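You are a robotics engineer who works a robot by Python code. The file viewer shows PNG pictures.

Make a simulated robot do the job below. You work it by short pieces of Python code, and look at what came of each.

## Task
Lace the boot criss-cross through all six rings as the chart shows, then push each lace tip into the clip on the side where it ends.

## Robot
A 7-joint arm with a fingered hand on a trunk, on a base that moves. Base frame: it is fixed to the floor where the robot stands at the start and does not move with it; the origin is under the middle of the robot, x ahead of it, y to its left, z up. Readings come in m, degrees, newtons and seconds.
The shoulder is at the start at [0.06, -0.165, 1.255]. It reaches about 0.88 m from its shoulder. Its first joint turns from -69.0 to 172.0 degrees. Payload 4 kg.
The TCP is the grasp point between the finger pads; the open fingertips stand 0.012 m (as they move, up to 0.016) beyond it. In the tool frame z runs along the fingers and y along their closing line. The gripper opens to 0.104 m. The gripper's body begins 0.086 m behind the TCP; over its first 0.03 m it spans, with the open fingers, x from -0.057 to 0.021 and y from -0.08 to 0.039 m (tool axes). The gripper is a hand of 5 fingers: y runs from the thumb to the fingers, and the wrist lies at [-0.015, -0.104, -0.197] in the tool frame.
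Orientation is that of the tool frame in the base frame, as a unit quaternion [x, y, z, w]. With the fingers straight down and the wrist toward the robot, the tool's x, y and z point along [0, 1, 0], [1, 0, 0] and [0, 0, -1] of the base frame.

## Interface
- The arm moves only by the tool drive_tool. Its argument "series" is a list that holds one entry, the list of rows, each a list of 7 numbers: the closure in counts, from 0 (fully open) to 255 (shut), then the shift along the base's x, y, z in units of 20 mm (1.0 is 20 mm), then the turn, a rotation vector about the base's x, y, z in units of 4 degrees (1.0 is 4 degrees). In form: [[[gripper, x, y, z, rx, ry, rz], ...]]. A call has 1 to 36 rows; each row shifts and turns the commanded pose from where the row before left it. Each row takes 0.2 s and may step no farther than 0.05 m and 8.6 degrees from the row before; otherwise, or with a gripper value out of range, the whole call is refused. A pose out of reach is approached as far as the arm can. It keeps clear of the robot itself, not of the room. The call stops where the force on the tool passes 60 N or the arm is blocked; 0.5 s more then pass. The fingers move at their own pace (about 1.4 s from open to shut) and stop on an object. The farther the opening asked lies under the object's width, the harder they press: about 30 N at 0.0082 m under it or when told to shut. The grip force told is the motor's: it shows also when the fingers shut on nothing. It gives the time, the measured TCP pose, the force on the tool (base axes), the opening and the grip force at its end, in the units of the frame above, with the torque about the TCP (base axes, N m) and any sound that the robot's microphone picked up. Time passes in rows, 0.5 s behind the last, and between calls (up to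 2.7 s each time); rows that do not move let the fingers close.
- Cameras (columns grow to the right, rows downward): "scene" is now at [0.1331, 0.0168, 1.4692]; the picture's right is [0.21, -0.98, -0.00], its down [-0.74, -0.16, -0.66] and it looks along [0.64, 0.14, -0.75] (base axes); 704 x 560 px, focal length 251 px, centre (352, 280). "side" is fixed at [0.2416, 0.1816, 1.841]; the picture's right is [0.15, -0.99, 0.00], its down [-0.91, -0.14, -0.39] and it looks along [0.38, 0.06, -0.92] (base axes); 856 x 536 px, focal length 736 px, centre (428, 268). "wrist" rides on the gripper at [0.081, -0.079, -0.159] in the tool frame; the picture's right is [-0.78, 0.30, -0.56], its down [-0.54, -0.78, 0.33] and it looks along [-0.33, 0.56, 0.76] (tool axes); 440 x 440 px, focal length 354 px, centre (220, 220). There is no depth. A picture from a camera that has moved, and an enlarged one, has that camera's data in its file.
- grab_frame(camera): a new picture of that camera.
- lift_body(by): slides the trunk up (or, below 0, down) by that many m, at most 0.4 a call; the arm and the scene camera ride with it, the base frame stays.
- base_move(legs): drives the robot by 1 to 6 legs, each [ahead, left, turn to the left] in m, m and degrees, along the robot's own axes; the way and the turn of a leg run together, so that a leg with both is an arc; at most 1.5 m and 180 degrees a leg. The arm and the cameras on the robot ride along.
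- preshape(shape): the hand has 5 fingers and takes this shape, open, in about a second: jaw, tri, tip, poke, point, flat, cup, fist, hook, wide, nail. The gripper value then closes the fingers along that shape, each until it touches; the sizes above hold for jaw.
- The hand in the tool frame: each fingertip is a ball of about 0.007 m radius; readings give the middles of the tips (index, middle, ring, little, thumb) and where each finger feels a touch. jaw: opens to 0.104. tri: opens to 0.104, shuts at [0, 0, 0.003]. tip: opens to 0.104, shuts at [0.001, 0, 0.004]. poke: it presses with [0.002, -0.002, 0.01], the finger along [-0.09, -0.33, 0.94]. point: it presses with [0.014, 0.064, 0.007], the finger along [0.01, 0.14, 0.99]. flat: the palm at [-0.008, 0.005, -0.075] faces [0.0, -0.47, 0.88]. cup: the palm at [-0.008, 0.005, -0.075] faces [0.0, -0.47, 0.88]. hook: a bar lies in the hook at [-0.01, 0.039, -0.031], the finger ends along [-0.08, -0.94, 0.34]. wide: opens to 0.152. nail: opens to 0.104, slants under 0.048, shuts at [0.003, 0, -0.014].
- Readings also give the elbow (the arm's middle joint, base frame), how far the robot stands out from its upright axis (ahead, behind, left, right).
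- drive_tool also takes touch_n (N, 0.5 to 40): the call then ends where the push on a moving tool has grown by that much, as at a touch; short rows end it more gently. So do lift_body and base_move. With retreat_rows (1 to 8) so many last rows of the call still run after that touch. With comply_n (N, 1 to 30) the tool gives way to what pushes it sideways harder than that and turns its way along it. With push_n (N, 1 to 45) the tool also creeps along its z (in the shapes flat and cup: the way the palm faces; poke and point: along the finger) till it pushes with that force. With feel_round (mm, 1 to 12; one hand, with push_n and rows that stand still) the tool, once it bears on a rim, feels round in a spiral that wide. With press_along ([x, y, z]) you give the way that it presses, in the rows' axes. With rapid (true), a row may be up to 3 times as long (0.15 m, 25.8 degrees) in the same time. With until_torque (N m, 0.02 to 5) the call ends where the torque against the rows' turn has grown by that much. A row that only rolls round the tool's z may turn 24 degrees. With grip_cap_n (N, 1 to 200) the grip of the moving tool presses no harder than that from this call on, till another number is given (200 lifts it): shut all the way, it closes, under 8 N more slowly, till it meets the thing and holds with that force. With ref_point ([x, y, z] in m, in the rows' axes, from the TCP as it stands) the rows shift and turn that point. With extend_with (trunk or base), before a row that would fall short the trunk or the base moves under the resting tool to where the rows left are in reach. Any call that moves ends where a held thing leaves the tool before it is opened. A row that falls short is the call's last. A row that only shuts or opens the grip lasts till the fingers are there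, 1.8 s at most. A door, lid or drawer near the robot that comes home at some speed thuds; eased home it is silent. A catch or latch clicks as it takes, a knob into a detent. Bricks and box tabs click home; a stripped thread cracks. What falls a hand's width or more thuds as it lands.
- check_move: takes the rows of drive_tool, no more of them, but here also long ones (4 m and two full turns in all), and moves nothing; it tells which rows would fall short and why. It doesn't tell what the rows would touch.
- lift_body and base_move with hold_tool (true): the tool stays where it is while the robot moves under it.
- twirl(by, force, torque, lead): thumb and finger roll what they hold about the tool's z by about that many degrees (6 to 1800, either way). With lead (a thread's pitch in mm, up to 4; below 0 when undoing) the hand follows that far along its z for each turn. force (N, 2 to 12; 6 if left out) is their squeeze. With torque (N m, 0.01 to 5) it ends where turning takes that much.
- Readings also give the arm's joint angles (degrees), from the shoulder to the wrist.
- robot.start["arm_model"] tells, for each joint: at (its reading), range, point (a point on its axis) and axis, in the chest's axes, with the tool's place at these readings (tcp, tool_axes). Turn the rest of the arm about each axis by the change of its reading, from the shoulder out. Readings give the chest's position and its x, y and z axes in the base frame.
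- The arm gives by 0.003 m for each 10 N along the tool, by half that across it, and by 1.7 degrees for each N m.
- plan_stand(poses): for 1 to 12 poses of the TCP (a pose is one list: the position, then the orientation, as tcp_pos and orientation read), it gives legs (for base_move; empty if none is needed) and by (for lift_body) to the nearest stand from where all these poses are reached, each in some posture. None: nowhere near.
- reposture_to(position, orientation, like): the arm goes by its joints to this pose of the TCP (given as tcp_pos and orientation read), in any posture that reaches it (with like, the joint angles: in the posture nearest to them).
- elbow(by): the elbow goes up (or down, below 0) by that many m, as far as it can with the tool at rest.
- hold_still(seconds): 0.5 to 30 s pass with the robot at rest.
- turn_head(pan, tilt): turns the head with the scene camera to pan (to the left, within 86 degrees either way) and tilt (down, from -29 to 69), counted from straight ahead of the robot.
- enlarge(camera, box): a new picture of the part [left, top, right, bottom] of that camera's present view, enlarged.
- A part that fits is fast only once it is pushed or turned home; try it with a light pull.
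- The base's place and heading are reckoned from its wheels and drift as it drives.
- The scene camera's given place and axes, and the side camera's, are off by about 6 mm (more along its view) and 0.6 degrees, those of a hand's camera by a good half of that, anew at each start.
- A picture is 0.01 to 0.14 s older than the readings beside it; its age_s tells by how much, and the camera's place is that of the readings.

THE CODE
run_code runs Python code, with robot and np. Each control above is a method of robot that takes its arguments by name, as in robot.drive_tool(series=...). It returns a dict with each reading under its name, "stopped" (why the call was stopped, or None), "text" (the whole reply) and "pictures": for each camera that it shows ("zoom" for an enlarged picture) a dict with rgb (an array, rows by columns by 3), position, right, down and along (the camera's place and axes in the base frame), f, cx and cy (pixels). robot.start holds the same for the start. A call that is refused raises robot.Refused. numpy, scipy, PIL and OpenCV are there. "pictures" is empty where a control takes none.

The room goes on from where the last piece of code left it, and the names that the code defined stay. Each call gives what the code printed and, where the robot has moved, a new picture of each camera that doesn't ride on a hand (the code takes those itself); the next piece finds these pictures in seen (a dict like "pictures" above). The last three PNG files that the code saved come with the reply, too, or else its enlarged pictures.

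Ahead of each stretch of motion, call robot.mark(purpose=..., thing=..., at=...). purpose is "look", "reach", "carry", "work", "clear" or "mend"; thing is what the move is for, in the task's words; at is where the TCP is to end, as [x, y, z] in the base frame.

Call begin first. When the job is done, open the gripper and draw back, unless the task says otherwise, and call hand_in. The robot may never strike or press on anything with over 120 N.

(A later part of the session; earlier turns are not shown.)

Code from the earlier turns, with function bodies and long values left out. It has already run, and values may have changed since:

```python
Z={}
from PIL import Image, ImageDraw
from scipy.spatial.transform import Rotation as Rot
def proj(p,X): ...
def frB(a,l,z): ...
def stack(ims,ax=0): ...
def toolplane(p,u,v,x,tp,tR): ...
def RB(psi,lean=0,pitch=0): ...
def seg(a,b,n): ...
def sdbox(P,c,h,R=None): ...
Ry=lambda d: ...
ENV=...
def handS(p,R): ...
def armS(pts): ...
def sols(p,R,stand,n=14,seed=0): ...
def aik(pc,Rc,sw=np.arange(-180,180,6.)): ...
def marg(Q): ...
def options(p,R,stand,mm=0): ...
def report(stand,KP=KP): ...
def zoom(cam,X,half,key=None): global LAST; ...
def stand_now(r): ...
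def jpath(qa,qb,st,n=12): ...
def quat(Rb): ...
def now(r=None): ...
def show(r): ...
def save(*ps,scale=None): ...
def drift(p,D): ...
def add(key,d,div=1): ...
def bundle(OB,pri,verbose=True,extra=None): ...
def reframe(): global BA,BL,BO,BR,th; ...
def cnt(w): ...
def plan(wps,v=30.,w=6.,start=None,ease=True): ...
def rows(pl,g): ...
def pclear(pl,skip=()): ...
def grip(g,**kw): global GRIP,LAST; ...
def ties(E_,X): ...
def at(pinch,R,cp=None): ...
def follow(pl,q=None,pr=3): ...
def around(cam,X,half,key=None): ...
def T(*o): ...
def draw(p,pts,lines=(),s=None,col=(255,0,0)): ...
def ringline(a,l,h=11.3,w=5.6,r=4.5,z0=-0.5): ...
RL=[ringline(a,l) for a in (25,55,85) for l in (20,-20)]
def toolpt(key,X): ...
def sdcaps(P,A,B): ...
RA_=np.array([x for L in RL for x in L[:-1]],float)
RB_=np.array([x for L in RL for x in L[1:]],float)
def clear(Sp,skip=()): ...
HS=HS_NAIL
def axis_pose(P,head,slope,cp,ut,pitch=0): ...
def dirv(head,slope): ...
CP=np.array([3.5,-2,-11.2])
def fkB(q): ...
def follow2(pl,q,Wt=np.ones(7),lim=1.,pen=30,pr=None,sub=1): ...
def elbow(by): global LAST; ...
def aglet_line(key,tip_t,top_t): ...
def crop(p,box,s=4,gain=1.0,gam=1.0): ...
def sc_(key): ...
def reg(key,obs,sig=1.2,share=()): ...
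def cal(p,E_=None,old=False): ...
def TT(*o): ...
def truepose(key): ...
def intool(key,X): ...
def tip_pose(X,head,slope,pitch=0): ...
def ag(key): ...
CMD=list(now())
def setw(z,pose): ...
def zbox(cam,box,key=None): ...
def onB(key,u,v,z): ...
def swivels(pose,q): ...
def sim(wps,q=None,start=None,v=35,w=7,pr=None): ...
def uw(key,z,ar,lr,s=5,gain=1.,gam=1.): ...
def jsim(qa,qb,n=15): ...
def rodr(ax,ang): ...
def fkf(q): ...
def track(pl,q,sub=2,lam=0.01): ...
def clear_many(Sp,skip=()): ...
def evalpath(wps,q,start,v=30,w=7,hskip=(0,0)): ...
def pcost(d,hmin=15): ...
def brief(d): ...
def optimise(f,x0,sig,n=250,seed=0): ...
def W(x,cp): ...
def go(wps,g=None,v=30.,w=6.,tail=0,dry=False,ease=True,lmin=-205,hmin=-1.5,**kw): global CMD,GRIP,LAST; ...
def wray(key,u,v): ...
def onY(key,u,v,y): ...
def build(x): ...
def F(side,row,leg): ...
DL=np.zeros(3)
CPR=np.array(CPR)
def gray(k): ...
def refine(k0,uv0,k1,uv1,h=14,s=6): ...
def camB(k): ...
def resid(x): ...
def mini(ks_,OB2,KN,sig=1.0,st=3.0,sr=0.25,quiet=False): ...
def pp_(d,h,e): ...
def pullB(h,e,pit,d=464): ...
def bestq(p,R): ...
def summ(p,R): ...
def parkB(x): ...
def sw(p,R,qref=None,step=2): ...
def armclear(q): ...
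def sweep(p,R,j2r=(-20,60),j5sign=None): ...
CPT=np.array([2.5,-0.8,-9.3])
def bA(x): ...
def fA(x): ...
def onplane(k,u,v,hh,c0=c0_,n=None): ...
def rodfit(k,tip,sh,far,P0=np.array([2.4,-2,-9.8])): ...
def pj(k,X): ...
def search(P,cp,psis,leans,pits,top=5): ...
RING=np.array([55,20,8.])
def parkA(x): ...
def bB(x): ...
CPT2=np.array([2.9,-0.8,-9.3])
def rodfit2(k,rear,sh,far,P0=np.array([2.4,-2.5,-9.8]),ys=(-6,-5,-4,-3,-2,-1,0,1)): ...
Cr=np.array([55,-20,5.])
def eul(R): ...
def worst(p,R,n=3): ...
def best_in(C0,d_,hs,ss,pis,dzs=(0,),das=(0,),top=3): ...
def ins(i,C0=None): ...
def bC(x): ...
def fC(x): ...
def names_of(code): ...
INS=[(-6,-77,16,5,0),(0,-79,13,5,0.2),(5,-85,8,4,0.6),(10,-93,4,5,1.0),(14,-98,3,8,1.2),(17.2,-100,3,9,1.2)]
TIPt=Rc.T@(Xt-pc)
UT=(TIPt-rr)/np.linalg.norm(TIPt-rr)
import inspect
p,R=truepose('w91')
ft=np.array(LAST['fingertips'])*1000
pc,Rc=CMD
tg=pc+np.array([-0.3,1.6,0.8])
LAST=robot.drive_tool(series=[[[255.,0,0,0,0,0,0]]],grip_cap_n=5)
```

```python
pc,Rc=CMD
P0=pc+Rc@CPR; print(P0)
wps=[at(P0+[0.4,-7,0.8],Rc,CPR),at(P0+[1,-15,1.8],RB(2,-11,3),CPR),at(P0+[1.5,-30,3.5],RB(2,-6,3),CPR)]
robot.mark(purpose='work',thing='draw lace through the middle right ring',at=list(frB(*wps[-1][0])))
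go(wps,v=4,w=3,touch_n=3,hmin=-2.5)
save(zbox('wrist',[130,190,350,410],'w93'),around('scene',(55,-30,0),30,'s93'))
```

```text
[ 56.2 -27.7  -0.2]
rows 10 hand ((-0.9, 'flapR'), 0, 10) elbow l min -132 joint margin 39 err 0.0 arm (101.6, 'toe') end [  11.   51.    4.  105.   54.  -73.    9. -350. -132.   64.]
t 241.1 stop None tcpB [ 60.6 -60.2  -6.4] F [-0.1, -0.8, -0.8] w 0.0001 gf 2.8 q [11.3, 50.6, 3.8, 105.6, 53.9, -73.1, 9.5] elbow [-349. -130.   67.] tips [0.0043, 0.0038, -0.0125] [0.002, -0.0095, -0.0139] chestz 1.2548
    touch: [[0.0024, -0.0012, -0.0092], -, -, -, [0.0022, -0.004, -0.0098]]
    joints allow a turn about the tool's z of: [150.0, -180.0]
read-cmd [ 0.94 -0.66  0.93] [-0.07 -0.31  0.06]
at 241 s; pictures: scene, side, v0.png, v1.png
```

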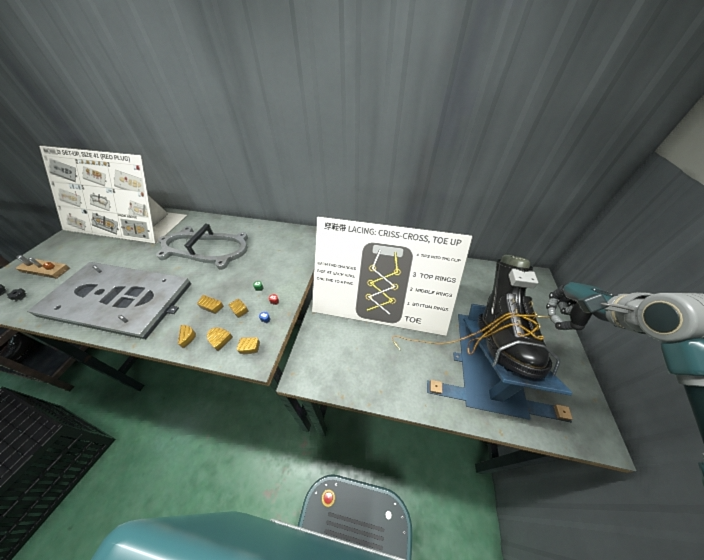

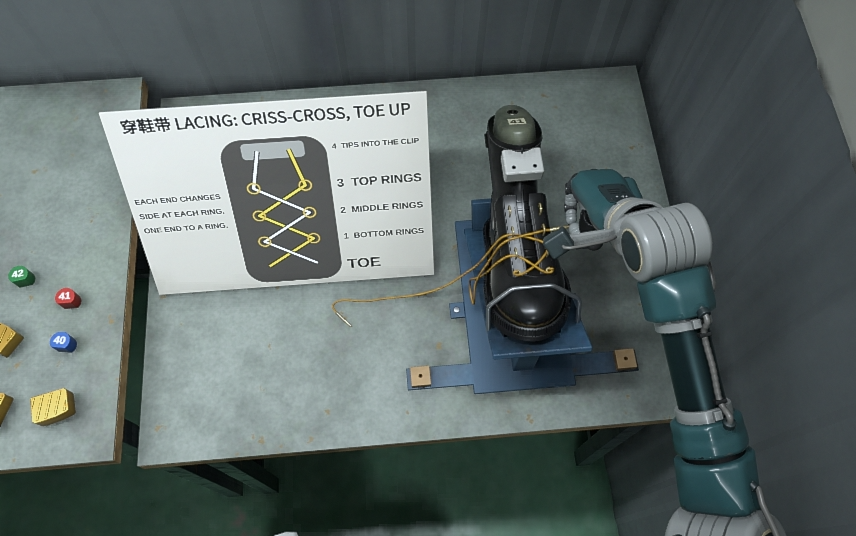

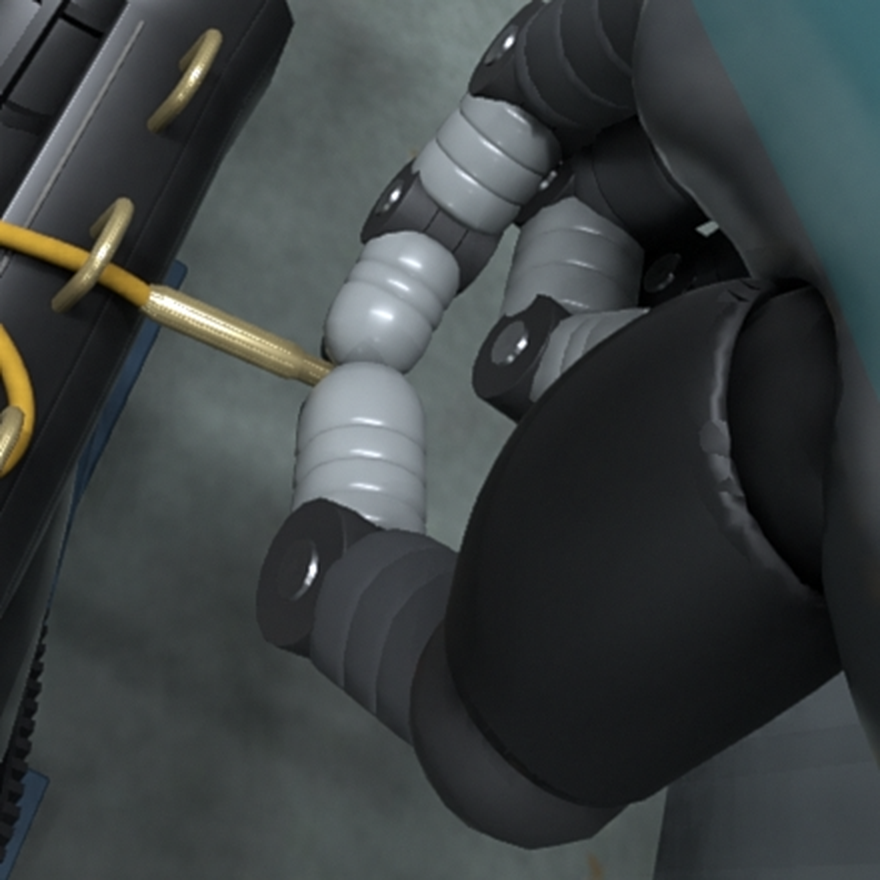

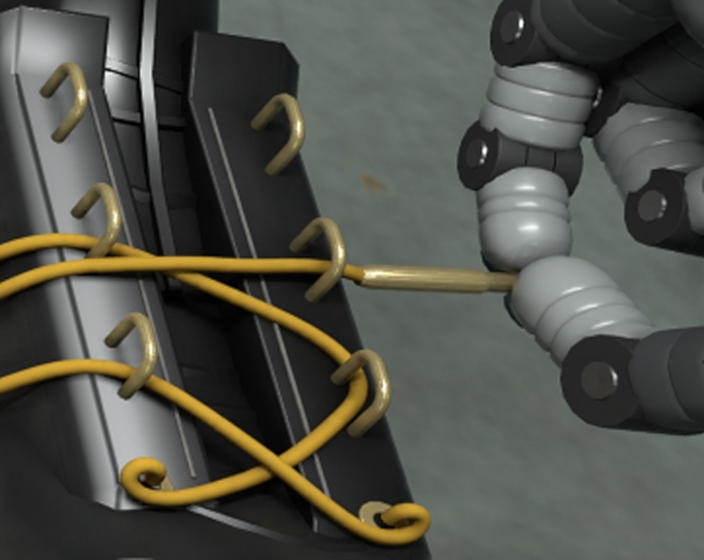

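```python
np.set_printoptions(suppress=True,linewidth=200)
for k,v in ENV.items(): print(k,v)
print(len(HS)); print(np.round(HS,1))
print(TIPt,UT,DL,Cr,INS,RING,CP,CPT,CPT2)
```

```text
table (array([ 145,  590, -217]), array([309, 865,  16]), None)
wall (array([   0.  , -378.07,    0.  ]), array([2946. ,   98.2, 2946. ]), None)
plate (array([ 34.37 ,   0.   , -99.182]), array([153.192,  61.866,   4.91 ]), array([[ 0.8746,  0.    ,  0.4848],
       [ 0.    ,  1.    ,  0.    ],
       [-0.4848,  0.    ,  0.8746]]))
toe (array([-45,   0, -25]), array([35, 55, 25]), None)
shaft (array([181.67,   0.  , -24.55]), array([54.01 , 41.244, 78.56 ]), None)
clip (array([134. ,   0. ,  36.7]), array([17. , 24.7, 10.5]), None)
chart (array([163.012, 324.06 , -63.83 ]), array([  2.946, 209.166, 151.228]), array([[ 0.8607,  0.    ,  0.509 ],
       [ 0.    ,  1.    ,  0.    ],
       [-0.509 ,  0.    ,  0.8607]]))
blkL (array([ -74.632,  150.246, -191.49 ]), array([14.73 , 14.73 ,  8.838]), None)
blkR (array([ -74.632, -150.246, -191.49 ]), array([14.73 , 14.73 ,  8.838]), None)
post (array([ -58.92,    0.  , -117.84]), array([15.712, 15.712, 78.56 ]), None)
arms (array([ -74. ,    0. , -198.5]), array([ 16. , 171. ,   2.5]), None)
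base (array([  60. ,    0. , -198.5]), array([163. ,  75. ,   2.5]), None)
flapL (array([48. , 17. , -5.7]), array([54. ,  8.5,  5. ]), None)
flapR (array([ 48. , -17. ,  -5.7]), array([54. ,  8.5,  5. ]), None)
boot (array([ 45,   0, -52]), array([65, 38, 43]), None)
ramp (array([101,   0,   0]), array([ 6, 25,  6]), None)
bar (array([-21,   0,   1]), array([ 3, 31,  3]), None)
hangR (array([  40,  -68, -130]), array([30,  8, 70]), None)
hangL (array([  40.,   70., -110.]), array([35., 25., 90.]), None)
48
[[   3.    20.   -15.5    7. ]
 [   3.    30.   -17.5    8. ]
 [   3.    30.   -17.5    8. ]
 [   3.7   34.7  -24.3    8.5]
 [   4.3   39.3  -31.2    9. ]
 [   5.    44.   -38.     9.5]
 [   5.    44.   -38.     9.5]
 [   6.2   37.5  -46.5   10.1]
 [   7.5   31.   -55.    10.8]
 [   8.8   24.5  -63.5   11.4]
 [  10.    18.   -72.    12. ]
 [   1.   -24.   -17.     8. ]
 [   0.   -37.   -21.    10. ]
 [   0.   -37.   -21.    10. ]
 [   0.   -40.7  -30.7   10.3]
 [   0.   -44.3  -40.3   10.7]
 [   0.   -48.   -50.    11. ]
 [   0.   -48.   -50.    13. ]
 [   0.   -45.3  -63.3   14.7]
 [   0.   -42.7  -76.7   16.3]
 [   0.   -40.   -90.    18. ]
 [  -9.    31.   -31.    10. ]
 [  -9.    17.5  -31.     9.5]
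 [  -9.     4.   -31.     9. ]
 [ -27.    27.   -36.    10. ]
 [ -26.5   14.5  -36.     9.5]
 [ -26.     2.   -36.     9. ]
 [ -47.    29.   -36.    10. ]
 [ -44.5   18.   -36.     9.5]
 [ -42.     7.   -36.     9. ]
 [ -48.    28.   -36.    10. ]
 [ -47.    20.3  -49.    11. ]
 [ -46.    12.7  -62.    12. ]
 [ -45.     5.   -75.    13. ]
 [  -2.    -5.   -85.    25. ]
 [ -32.    -5.   -85.    25. ]
 [  -5.   -30.  -105.    28. ]
 [ -28.   -30.  -105.    28. ]
 [ -15.   -55.  -130.    42. ]
 [ -15.   -71.  -153.    45. ]
 [ -15.  -104.  -197.    55. ]
 [  81.   -79.  -159.    22. ]
 [  88.   -92.  -177.    25. ]
 [  45.   -80.  -160.    20. ]
 [   3.7    6.   -13.7    6.6]
 [   3.5   13.   -14.6    6.8]
 [   3.    -9.3  -14.5    7.2]
 [   2.   -17.   -15.8    7.6]]
[-22.0447  -3.303  -17.3758] [-0.9587 -0.0477 -0.2804] [0. 0. 0.] [ 55. -20.   5.] [(-6, -77, 16, 5, 0), (0, -79, 13, 5, 0.2), (5, -85, 8, 4, 0.6), (10, -93, 4, 5, 1.0), (14, -98, 3, 8, 1.2), (17.2, -100, 3, 9, 1.2)] [55. 20.  8.] [  3.5  -2.  -11.2] [ 2.5 -0.8 -9.3] [ 2.9 -0.8 -9.3]
at 241 s; pictures: none, as the robot has not moved
```

```python
save(around('scene',(105,0,20),24,'s94'),around('side',(105,0,20),60,'d94'),zbox('wrist',[0,0,440,440],'w94'))
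```

```text
at 241 s; pictures: v0.png, v1.png, v2.png
```

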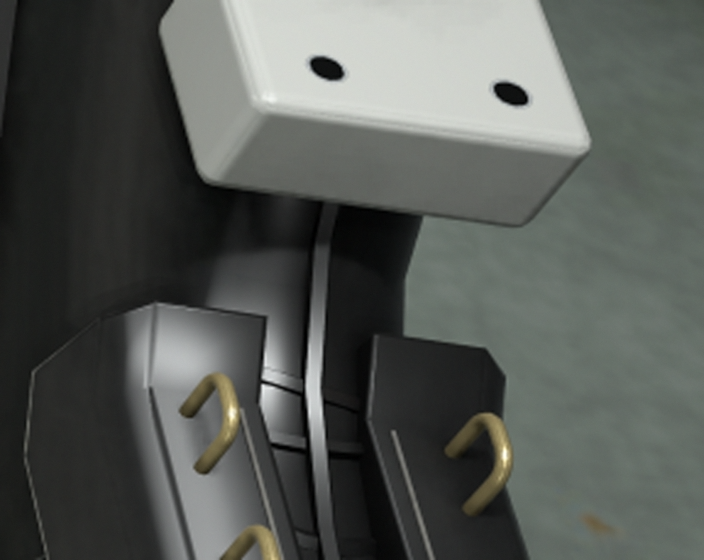

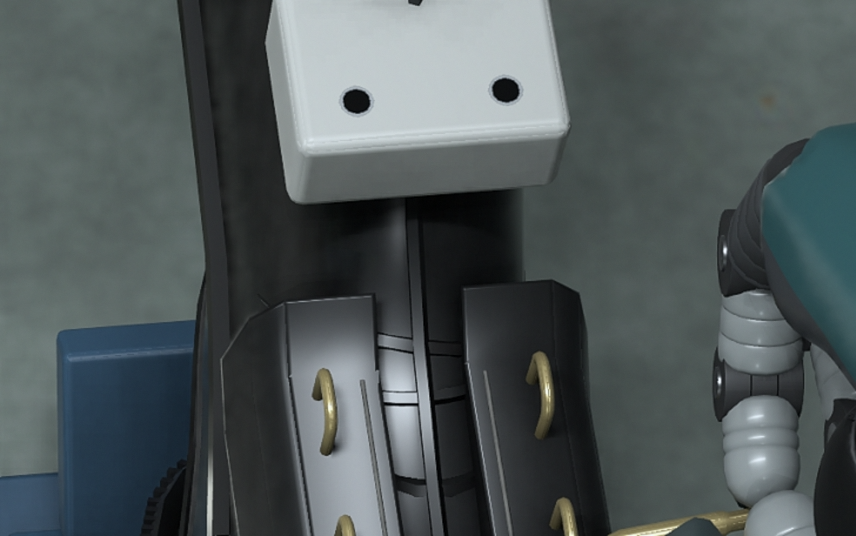

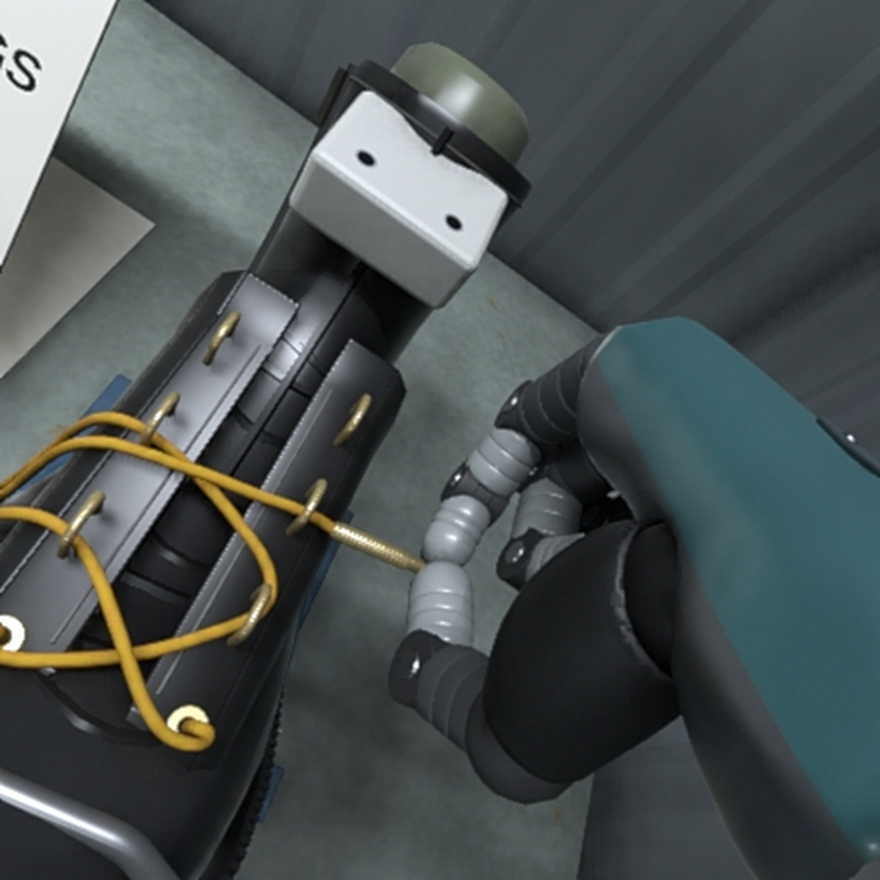

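```python
reg('s94',[(F('L',3,'f'),(201,469)),(F('L',3,'b'),(186,412)),(F('R',3,'f'),(470,511)),(F('R',3,'b'),(452,452))],sig=4)
reg('d94',[(F('L',3,'f'),(326,452)),(F('L',3,'b'),(318,391)),(F('R',3,'f'),(542,435)),(F('R',3,'b'),(533,375))],sig=4)
zbox('wrist',[90,30,290,230],'w95')
save(draw(Z['w95'],[],RL),draw(Z['s94'],[],RL),draw(Z['d94'],[],RL))
```

```text
s94 shift [ 2.03 -0.31 -2.68] res [-0.1 -0.3  0.1  1.2  0.1 -1.6 -0.1  0.9]
d94 shift [ 2.76 -0.85 -6.66] res [ 0.2 -3.4  0.2  3.6 -0.2 -3.2 -0.2  3. ]
at 241 s; pictures: v0.png, v1.png, v2.png
```

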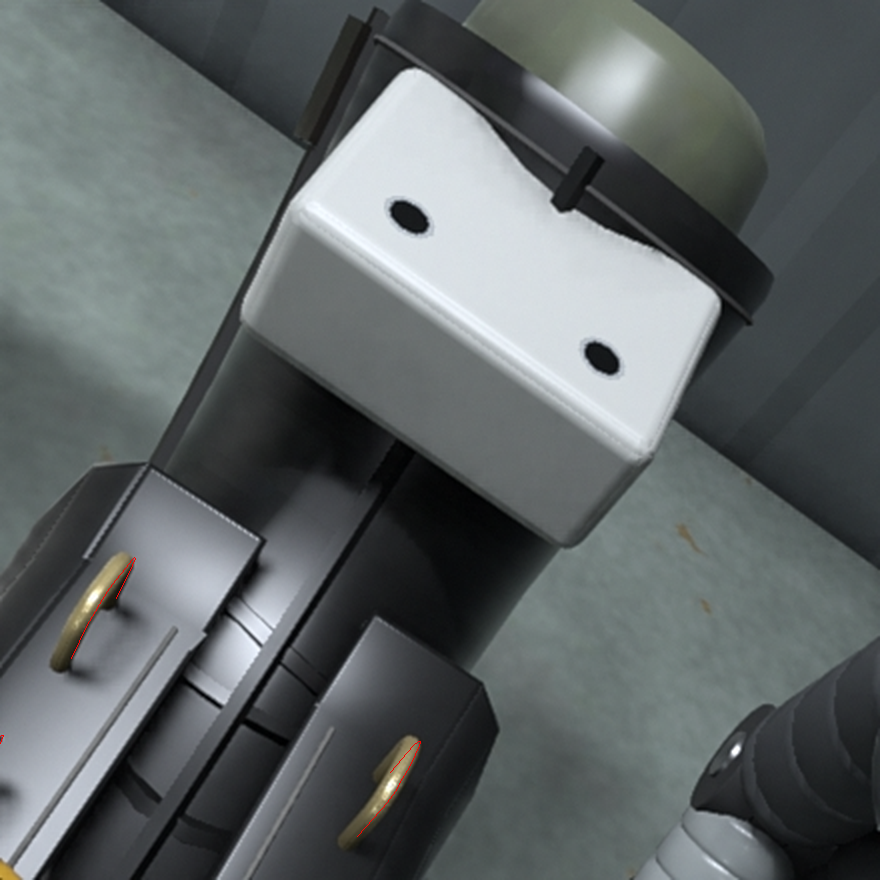

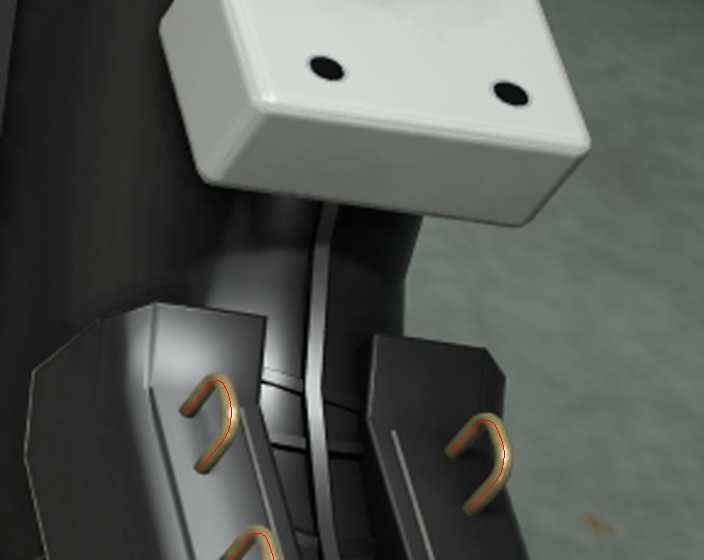

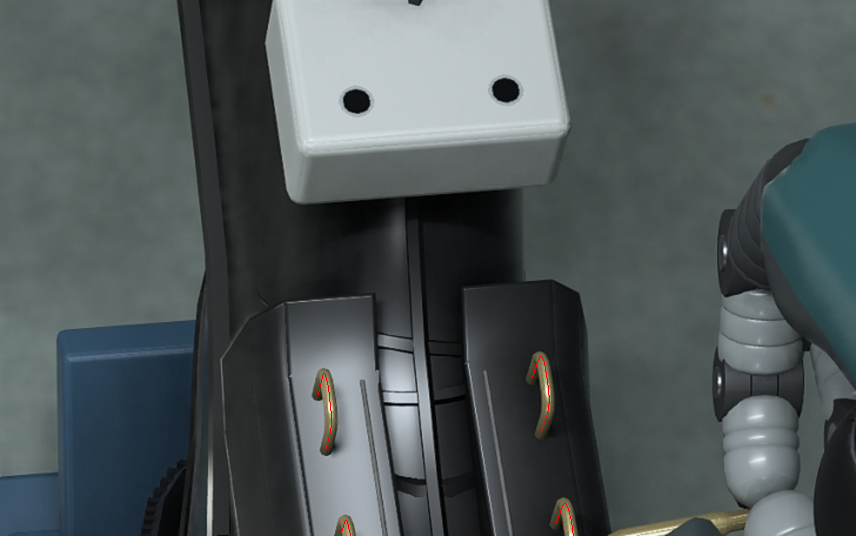

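```python
reg('w95',[(F('L',3,'f'),(60,665)),(F('L',3,'b'),(106,603)),(F('R',3,'f'),(346,843)),(F('R',3,'b'),(381,777))],sig=1.5,share=('w94','w93'))
pts={'holeL':[('w95',409,216),('s94',326,68),('d94',356,100)],
'holeR':[('w95',602,357),('s94',511,93),('d94',506,90)],
'clipTFL':[('w95',298,213),('s94',262,103),('d94',303,148)],
'clipTFR':[('w95',648,457),('s94',588,148),('d94',567,130)],
'clipBFL':[('w95',243,322),('s94',207,182),('d94',293,202)],
'clipBFR':[('w95',568,547),('s94',523,225),('d94',552,183)],
'rampL_top_in':[('w95',263,539),('s94',266,316),('d94',374,294)],
'rampL_top_out':[('w95',150,463),('s94',156,303),('d94',286,301)],
'rampL_bot_out':[('w95',85,557),('s94',149,386),('d94',289,376)],
'rampL_bot_in':[('w95',204,632),('s94',259,403),('d94',377,371)],
'rampR_top_in':[('w95',376,617),('s94',373,335),('d94',464,287)],
'rampR_top_out':[('w95',482,683),('s94',487,349),('d94',553,280)],
'rampR_bot_in':[('w95',316,706),('s94',367,422),('d94',466,365)],
'sideL':[('w95',95,465),('s94',100,319),('d94',258,313)],
'sideR':[('w95',498,730),('s94',505,376),('d94',580,291)],
'sideL2':[('s94',33,372),('d94',222,360)],
}
for k,o in pts.items(): print(k,TT(*o))
```

```text
w95 shift [ 1.07 -0.69  0.71] res [ 0.  -0.3 -0.4  0.6  0.9 -1.1 -0.3  0.7]
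holeL (array([124.5,  13.8,  47.3]), [0.0, 0.0, 0.0])
holeR (array([124.1, -13.1,  47.7]), [0.0001, 0.0001, 0.0001])
clipTFL (array([117.1,  23.8,  44.6]), [0.0002, 0.0003, 0.0002])
clipTFR (array([116.2, -23.3,  45.8]), [0.0003, 0.0002, 0.0003])
clipBFL (array([116.3,  23.9,  26.8]), [0.0003, 0.0001, 0.0002])
clipBFR (array([116. , -23.2,  27.2]), [0.0002, 0.0002, 0.0002])
rampL_top_in (array([106.1,   8.5,   8.1]), [0.0001, 0.0002, 0.0001])
rampL_top_out (array([106.4,  24.9,   7.5]), [0.0003, 0.0002, 0.0002])
rampL_bot_out (array([94.6, 25.1,  0.1]), [0.0001, 0.0001, 0.0001])
rampL_bot_in (array([94.3,  8.5,  0.3]), [0.0002, 0.0001, 0.0002])
rampR_top_in (array([107. ,  -8.6,   6.5]), [0.0001, 0.0001, 0.0001])
rampR_top_out (array([106.1, -24.8,   8.1]), [0.0, 0.0, 0.0001])
rampR_bot_in (array([94.5, -8.2, -0.4]), [0.0002, 0.0001, 0.0002])
sideL (array([107.3,  30.2,   0.9]), [0.0007, 0.0004, 0.0011])
sideR (array([106.9, -30.9,   1.4]), [0.0002, 0.0001, 0.0001])
sideL2 (array([106.5,  34.8, -14.2]), [0.0002, 0.0002])
at 241 s; pictures: none, as the robot has not moved
```

```python
around('scene',(65,-60,25),30,'s96');around('side',(65,-60,25),75,'d96');zbox('wrist',[170,140,400,370],'w96')
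Z['s96']['dl']=Z['s94']['dl'];Z['d96']['dl']=Z['d94']['dl'];Z['w96']['dl']=Z['w95']['dl']
def drawS(key,pose,S=None,col=(0,255,0)):
    S=HS if S is None else S
    im=draw(Z[key],[],RL);d=ImageDraw.Draw(im);s=sc_(key);c=cal(Z[key]);p,R=pose
    for x in S:
        X=frB(*(p+R@x[:3]));u,v=proj(c,X)*s;r=x[3]/1000*c['f']/((X-np.array(c['position']))@np.array(c['along']))*s
        d.ellipse([u-r,v-r,u+r,v+r],outline=col)
    return im
tp=truepose('w96');S_=HS[list(range(0,34))+[44,45,46,47]]
save(drawS('w96',tp,S_),drawS('s96',tp,S_),drawS('d96',tp,S_))
```

```text
at 241 s; pictures: v0.png, v1.png, v2.png
```

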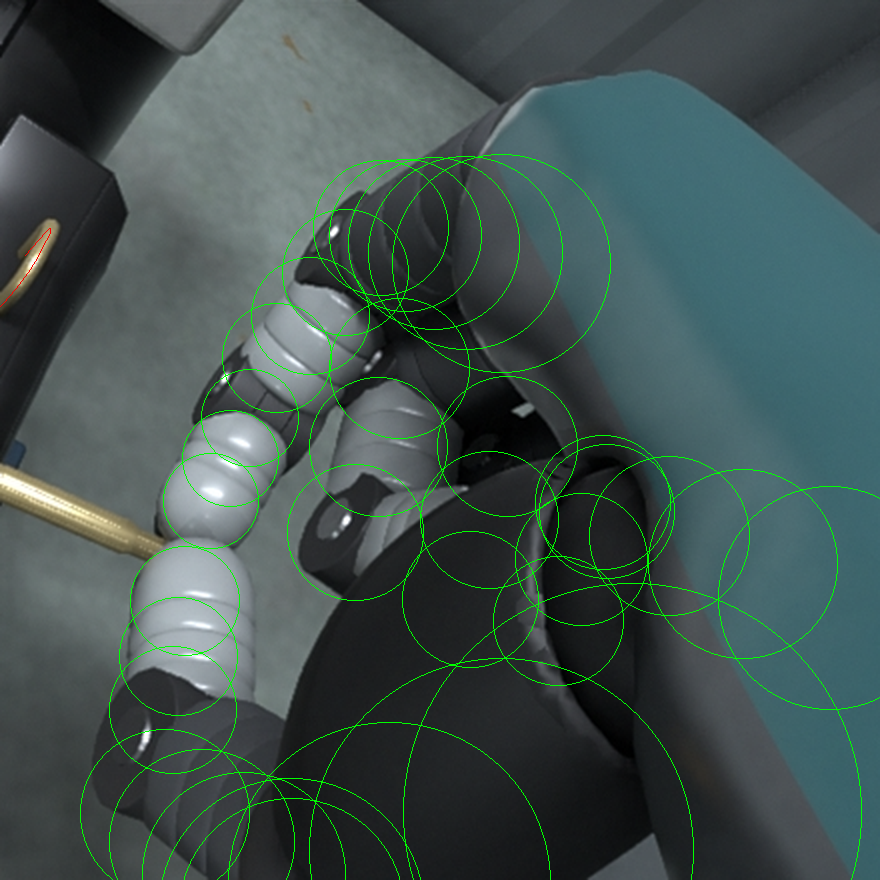

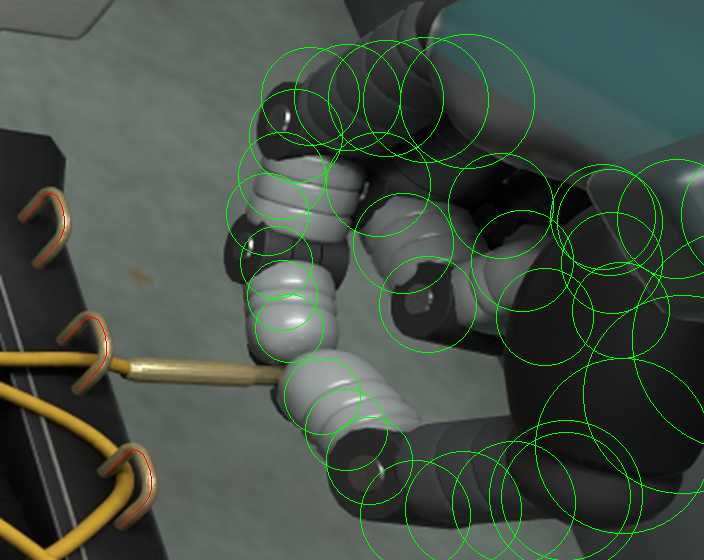

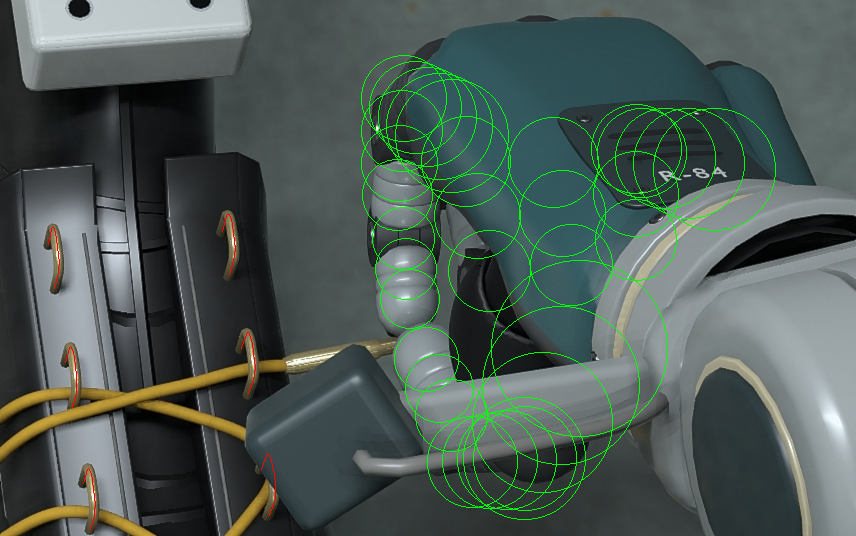

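```python
pts={'idxPIP':[('w96',330,235),('s96',281,120),('d96',378,128)],
'idxDIP':[('w96',219,381),('s96',246,246),('d96',370,232)],
'thIP':[('w96',134,742),('s96',367,472)],
'midDIP':[('w96',335,526),('s96',418,297)],
'midPIP':[('w96',373,362),('s96',364,190)],
'idxball':[('w96',210,498),('s96',292,316),('d96',408,297)],
'rodrear':[('w93',148,300),('s96',128,369),('d96',285,365)],
}
for k,o in pts.items():
    X,e=TT(*o); print(k,np.round(intool('w96',X),1),e)
print(LAST['fingertips'])
save(crop(Z['d96'],(330,0,600,340)) if False else around('side',(85,-62,25),40,'d97'),around('scene',(80,-62,25),20,'s97'))
```

```text
idxPIP [ 12.   37.6 -37.2] [0.0002, 0.0002, 0.0]
idxDIP [ 11.2  20.4 -18.6] [0.0003, 0.0003, 0.0005]
thIP [  8.9 -32.  -24.1] [0.0004, 0.0004]
midDIP [ -1.3  -0.3 -37.1] [0.0004, 0.0004]
midPIP [ -2.4  26.6 -34. ] [0.0001, 0.0001]
idxball [  5.9   5.  -17.5] [0.0007, 0.0009, 0.0004]
rodrear [32.3 -4.5 -5.6] [0.0002, 0.0001, 0.0003]
[[0.0043, 0.0038, -0.0125], [-0.008, -0.0042, -0.0529], [-0.0262, -0.0058, -0.0597], [-0.036, -0.0067, -0.0661], [0.002, -0.0095, -0.0139]]
at 241 s; pictures: v0.png, v1.png
```

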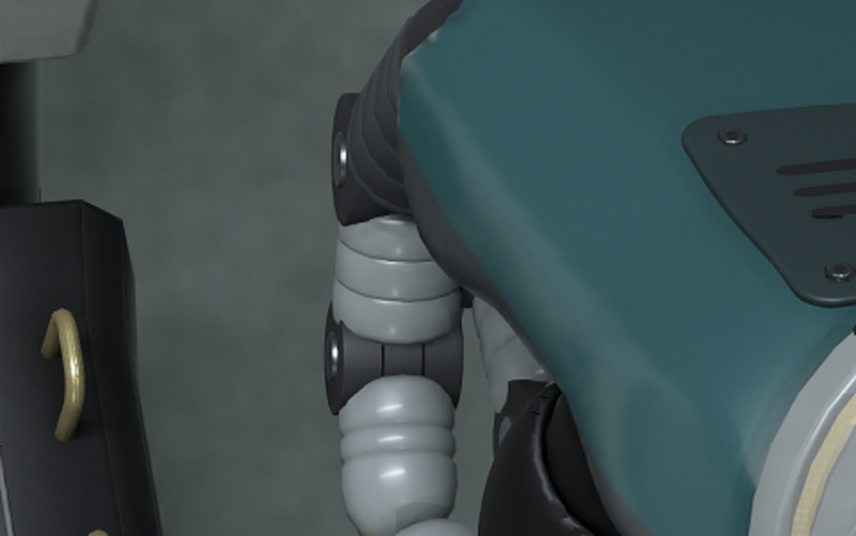

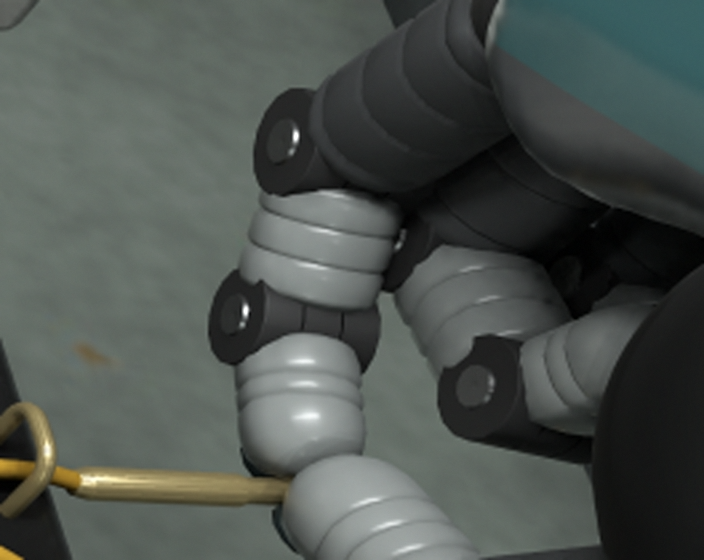

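```python
HS_OLD=HS.copy()
def seg(a,b,n): return np.linspace(a,b,n)
new=np.vstack([
 seg([3.7,6,-13.7,6.6],[3.5,20.4,-18.6,7.4],4),
 [[5,20.4,-18.6,7.0],[2,20.4,-18.6,7.0]],
 seg([3.5,20.4,-18.6,7.4],[4,37.6,-37.2,8.0],6)[1:],
 [[5.5,37.6,-37.2,7.6],[2.5,37.6,-37.2,7.6]],
 seg([4,37.6,-37.2,8.3],[5,22,-74,9.5],7)[1:],
 seg([2.6,-9.4,-14.3,7.2],[0.6,-32,-24.1,8.2],5),
 [[2,-32,-24.1,7.8],[-1,-32,-24.1,7.8]],
 seg([0.6,-32,-24.1,8.5],[-1,-44,-53,10],5)[1:],
 HS_OLD[17:21],
 seg([-10.4,26.6,-34,8.3],[-9,-0.3,-37,7.6],5),
 seg([-10.4,26.6,-34,8.3],[-12,21,-74,9.5],5)[1:],
 seg([-27,25,-37,9],[-26,0,-42,8.5],4),
 seg([-27,25,-37,9],[-29,20,-76,10],4)[1:],
 seg([-44,23,-46,9.5],[-41,2,-48,8.5],3),
 seg([-44,23,-46,9.5],[-45,15,-80,11],3)[1:],
 [[5,27,-80,14],[-13,27,-80,14],[-31,26,-82,14],[-46,20,-88,14]],
 HS_OLD[34:44]])
HS=new;print(len(HS))
ENV_OLD=dict(ENV)
ENV['clip']=(np.array([133.5,0,36.7]),np.array([17.5,24.3,10.8]),None)
an=np.arctan2(7.7,11.8);Rr_=Rot.from_euler('y',-an).as_matrix()
tp=truepose('w96');S_=HS[:-10]
save(drawS('w96',tp,S_),drawS('s96',tp,S_),drawS('d96',tp,S_))
```

```text
69
at 241 s; pictures: v0.png, v1.png, v2.png
```

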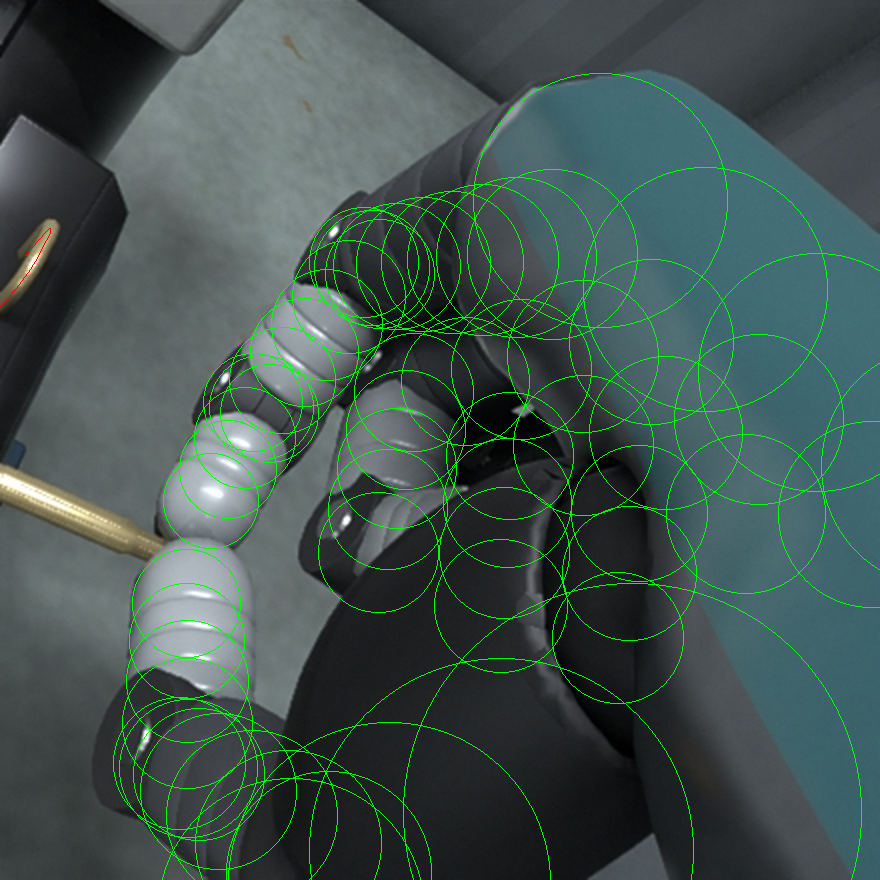

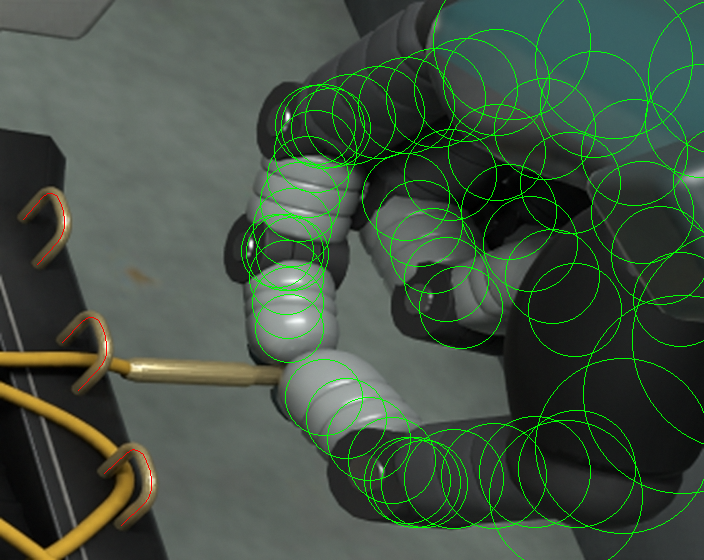

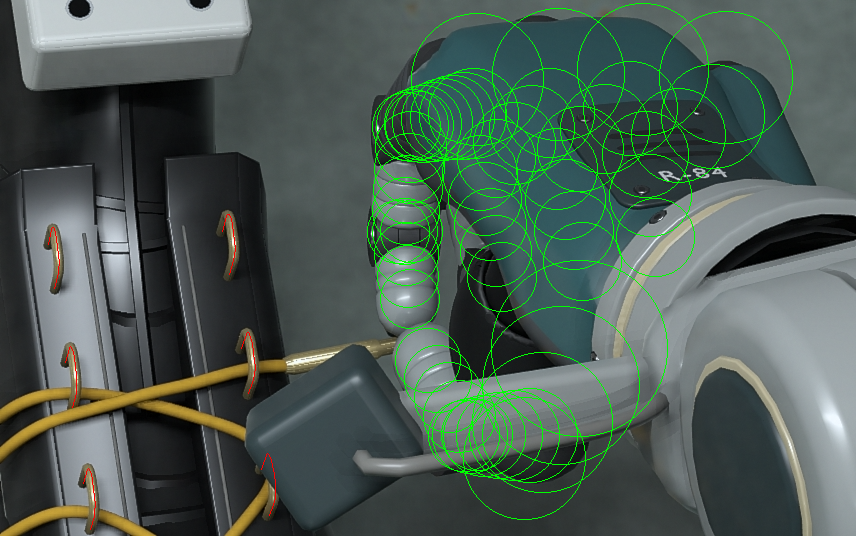

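```python
def rim(c,r,hw,n=8):
    t=np.linspace(0,2*np.pi,n,endpoint=False)
    return np.array([[c[0]+sx*(hw-1.5),c[1]+(r-1.5)*np.cos(a),c[2]+(r-1.5)*np.sin(a),1.5] for sx in (-1,1) for a in t])
i0_=np.where((np.abs(HS[:,1]-37.6)<.01)&(np.abs(HS[:,0]-2.5)<.01))[0][0]
HS[i0_+1:i0_+7]=seg([4.5,37.6,-37.2,8.3],[7,29,-78,9.7],7)[1:]
HS_CAP=HS.copy()
RIMS=np.vstack([rim((3.5,20.4,-18.6),6.5,8),rim((4.3,37.6,-37.2),7,8.2),rim((0.6,-32,-24.1),7.5,8.4),rim((-10.4,26.6,-34),7,8.2),rim((-9,-0.3,-37),6.5,8)])
HS=np.vstack([HS_CAP,RIMS])
del ENV['ramp']
for nm,sg in (('rampL',1),('rampR',-1)):
    ENV[nm]=(np.array([100.4,16.75*sg,3.85])+Rr_@np.array([0,0,-3.]),np.array([7.05,8.4,3.]),Rr_)
print(sdbox(np.array([[106.3,16,7.7],[94.5,16,0],[100.4,16,5]]),*ENV['rampL']))
ENV['flapL']=(np.array([48,16.8,-5.4]),np.array([54,8.4,5]),None);ENV['flapR']=(np.array([48,-16.8,-5.4]),np.array([54,8.4,5]),None)
NEAR=('clip','shaft','rampL','rampR','flapL','flapR','boot')
def hcl(S_):
    o=[(sdbox(S_[:,:3],*ENV[k])-S_[:,3]).min() for k in NEAR]+[(sdcaps(S_[:,:3],RA_,RB_).min(1)-S_[:,3]-1.1).min()]
    return min(o)
def rodS(tip,u):
    t=np.r_[np.arange(1.5,13,1.5),np.arange(13,34,1.5)];return np.c_[tip-np.outer(t,u),np.where(t<13,1.65,2.15)]
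def axpose(X,h,s,pi_,TP,U): return axis_pose(X,h,s,TP,U,pi_)
def score(x,side,TP,U,ds,det=False):
    h,s,pi_,dz,da=x;C0=np.array([85+da,20*side,5+dz]);u=dirv(h,s);hc=[];rc=[]
    for d in ds:
        X=C0+d*u;p,R=axpose(X,h,s,pi_,TP,U);hc.append(hcl(handS(p,R)));rc.append(hcl(rodS(X,u)))
    if det: return np.round(hc,1),np.round(rc,1)
    return -min(min(hc),1.5*min(rc))
TPL=np.array([32,-3,-4.5]);UL=TPL-np.array([2.4,-2,-9.8]);UL/=np.linalg.norm(UL)
TPR=np.array([-26.5,-3,-15]);UR=TPR-np.array([2.4,-2,-9.8]);UR/=np.linalg.norm(UR)
from scipy.optimize import differential_evolution as DE
import time
for side,TP,U in ((1,TPL,UL),(-1,TPR,UR)):
    t0=time.time();ds=(0,5,9,13,17)
    so=DE(score,[(side*90-35,side*90+35),(0,42),(-5,45),(-2,3),(-1.5,1.5)],args=(side,TP,U,ds),seed=1,popsize=8,maxiter=30,tol=0.02,polish=False)
    print(side,np.round(so.x,1),so.fun,score(so.x,side,TP,U,ds,True),time.time()-t0)
```

```text
[0.     0.     0.9631]
1 [85.3 25.5 28.2  0.8 -0.6] -2.513524187589788 (array([2.9, 5. , 4.1, 3.5, 2.5]), array([2.2, 2.2, 1.7, 1.7, 1.7])) 21.19609045982361
-1 [-110.5   29.9   26.3    1.1   -0.9] -1.7645334865321374 (array([1.8, 2.7, 4.4, 5.3, 1.8]), array([1.7, 1.7, 1.3, 1.2, 1.2])) 12.13210940361023
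at 241 s; pictures: none, as the robot has not moved
```

```python
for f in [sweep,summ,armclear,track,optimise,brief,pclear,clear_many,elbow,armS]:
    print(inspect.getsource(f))
for side,TP,U,x in ((1,TPL,UL,[85.3,25.5,28.2,.8,-.6]),(-1,TPR,UR,[-110.5,29.9,26.3,1.1,-.9])):
    h,s,pi_,dz,da=x;C0=np.array([85+da,20*side,5+dz]);p,R=axpose(C0+10*dirv(h,s),h,s,pi_,TP,U);print(side,p,eul(R));summ(sweep(p,R))
```

```text
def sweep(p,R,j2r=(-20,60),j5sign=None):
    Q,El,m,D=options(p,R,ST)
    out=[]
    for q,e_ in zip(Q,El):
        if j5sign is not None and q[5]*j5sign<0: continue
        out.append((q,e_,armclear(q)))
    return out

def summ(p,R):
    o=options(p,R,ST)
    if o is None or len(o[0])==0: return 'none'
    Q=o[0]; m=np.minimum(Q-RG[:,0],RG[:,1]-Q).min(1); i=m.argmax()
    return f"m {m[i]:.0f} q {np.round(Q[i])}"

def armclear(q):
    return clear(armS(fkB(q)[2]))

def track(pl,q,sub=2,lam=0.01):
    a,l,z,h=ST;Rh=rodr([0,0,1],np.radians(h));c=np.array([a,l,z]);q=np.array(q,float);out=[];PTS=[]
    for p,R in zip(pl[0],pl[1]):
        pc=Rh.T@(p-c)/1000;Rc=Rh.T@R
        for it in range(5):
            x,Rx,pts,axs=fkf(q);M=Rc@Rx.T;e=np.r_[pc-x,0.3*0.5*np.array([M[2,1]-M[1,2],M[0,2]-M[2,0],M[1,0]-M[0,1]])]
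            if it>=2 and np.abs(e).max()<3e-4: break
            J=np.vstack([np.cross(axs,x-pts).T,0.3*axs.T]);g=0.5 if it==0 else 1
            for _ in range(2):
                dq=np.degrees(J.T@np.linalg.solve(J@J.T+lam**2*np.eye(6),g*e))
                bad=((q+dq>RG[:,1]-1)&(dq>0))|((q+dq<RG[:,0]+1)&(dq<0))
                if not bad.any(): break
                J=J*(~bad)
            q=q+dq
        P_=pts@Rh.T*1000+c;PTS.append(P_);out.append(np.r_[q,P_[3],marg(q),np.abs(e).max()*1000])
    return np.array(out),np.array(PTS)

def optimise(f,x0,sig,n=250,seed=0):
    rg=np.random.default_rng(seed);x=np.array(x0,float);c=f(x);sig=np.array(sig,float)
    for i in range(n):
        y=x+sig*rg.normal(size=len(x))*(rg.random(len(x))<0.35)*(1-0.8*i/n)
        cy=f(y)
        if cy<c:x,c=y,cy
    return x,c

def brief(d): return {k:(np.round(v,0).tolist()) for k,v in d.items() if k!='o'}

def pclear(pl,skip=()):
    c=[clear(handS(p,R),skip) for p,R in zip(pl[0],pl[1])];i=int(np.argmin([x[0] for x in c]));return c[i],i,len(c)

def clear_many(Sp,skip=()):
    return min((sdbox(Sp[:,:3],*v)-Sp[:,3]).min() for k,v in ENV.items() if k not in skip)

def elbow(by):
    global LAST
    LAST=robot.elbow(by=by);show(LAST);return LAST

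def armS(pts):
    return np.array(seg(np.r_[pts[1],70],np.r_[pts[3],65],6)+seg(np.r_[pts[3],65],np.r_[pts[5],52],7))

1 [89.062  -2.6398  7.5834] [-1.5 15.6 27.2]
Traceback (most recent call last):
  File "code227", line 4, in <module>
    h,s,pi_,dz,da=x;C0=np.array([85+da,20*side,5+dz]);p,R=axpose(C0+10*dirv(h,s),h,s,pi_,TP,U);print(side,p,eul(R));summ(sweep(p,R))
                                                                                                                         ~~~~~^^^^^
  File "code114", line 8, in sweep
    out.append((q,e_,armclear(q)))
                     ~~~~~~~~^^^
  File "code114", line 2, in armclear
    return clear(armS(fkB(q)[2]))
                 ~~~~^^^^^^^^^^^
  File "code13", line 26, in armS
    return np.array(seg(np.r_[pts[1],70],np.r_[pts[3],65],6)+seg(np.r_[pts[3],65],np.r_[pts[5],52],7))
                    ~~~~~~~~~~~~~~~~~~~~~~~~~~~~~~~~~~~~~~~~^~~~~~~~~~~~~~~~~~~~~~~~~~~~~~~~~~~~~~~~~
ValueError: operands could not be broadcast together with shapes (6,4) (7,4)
at 241 s; pictures: none, as the robot has not moved
```

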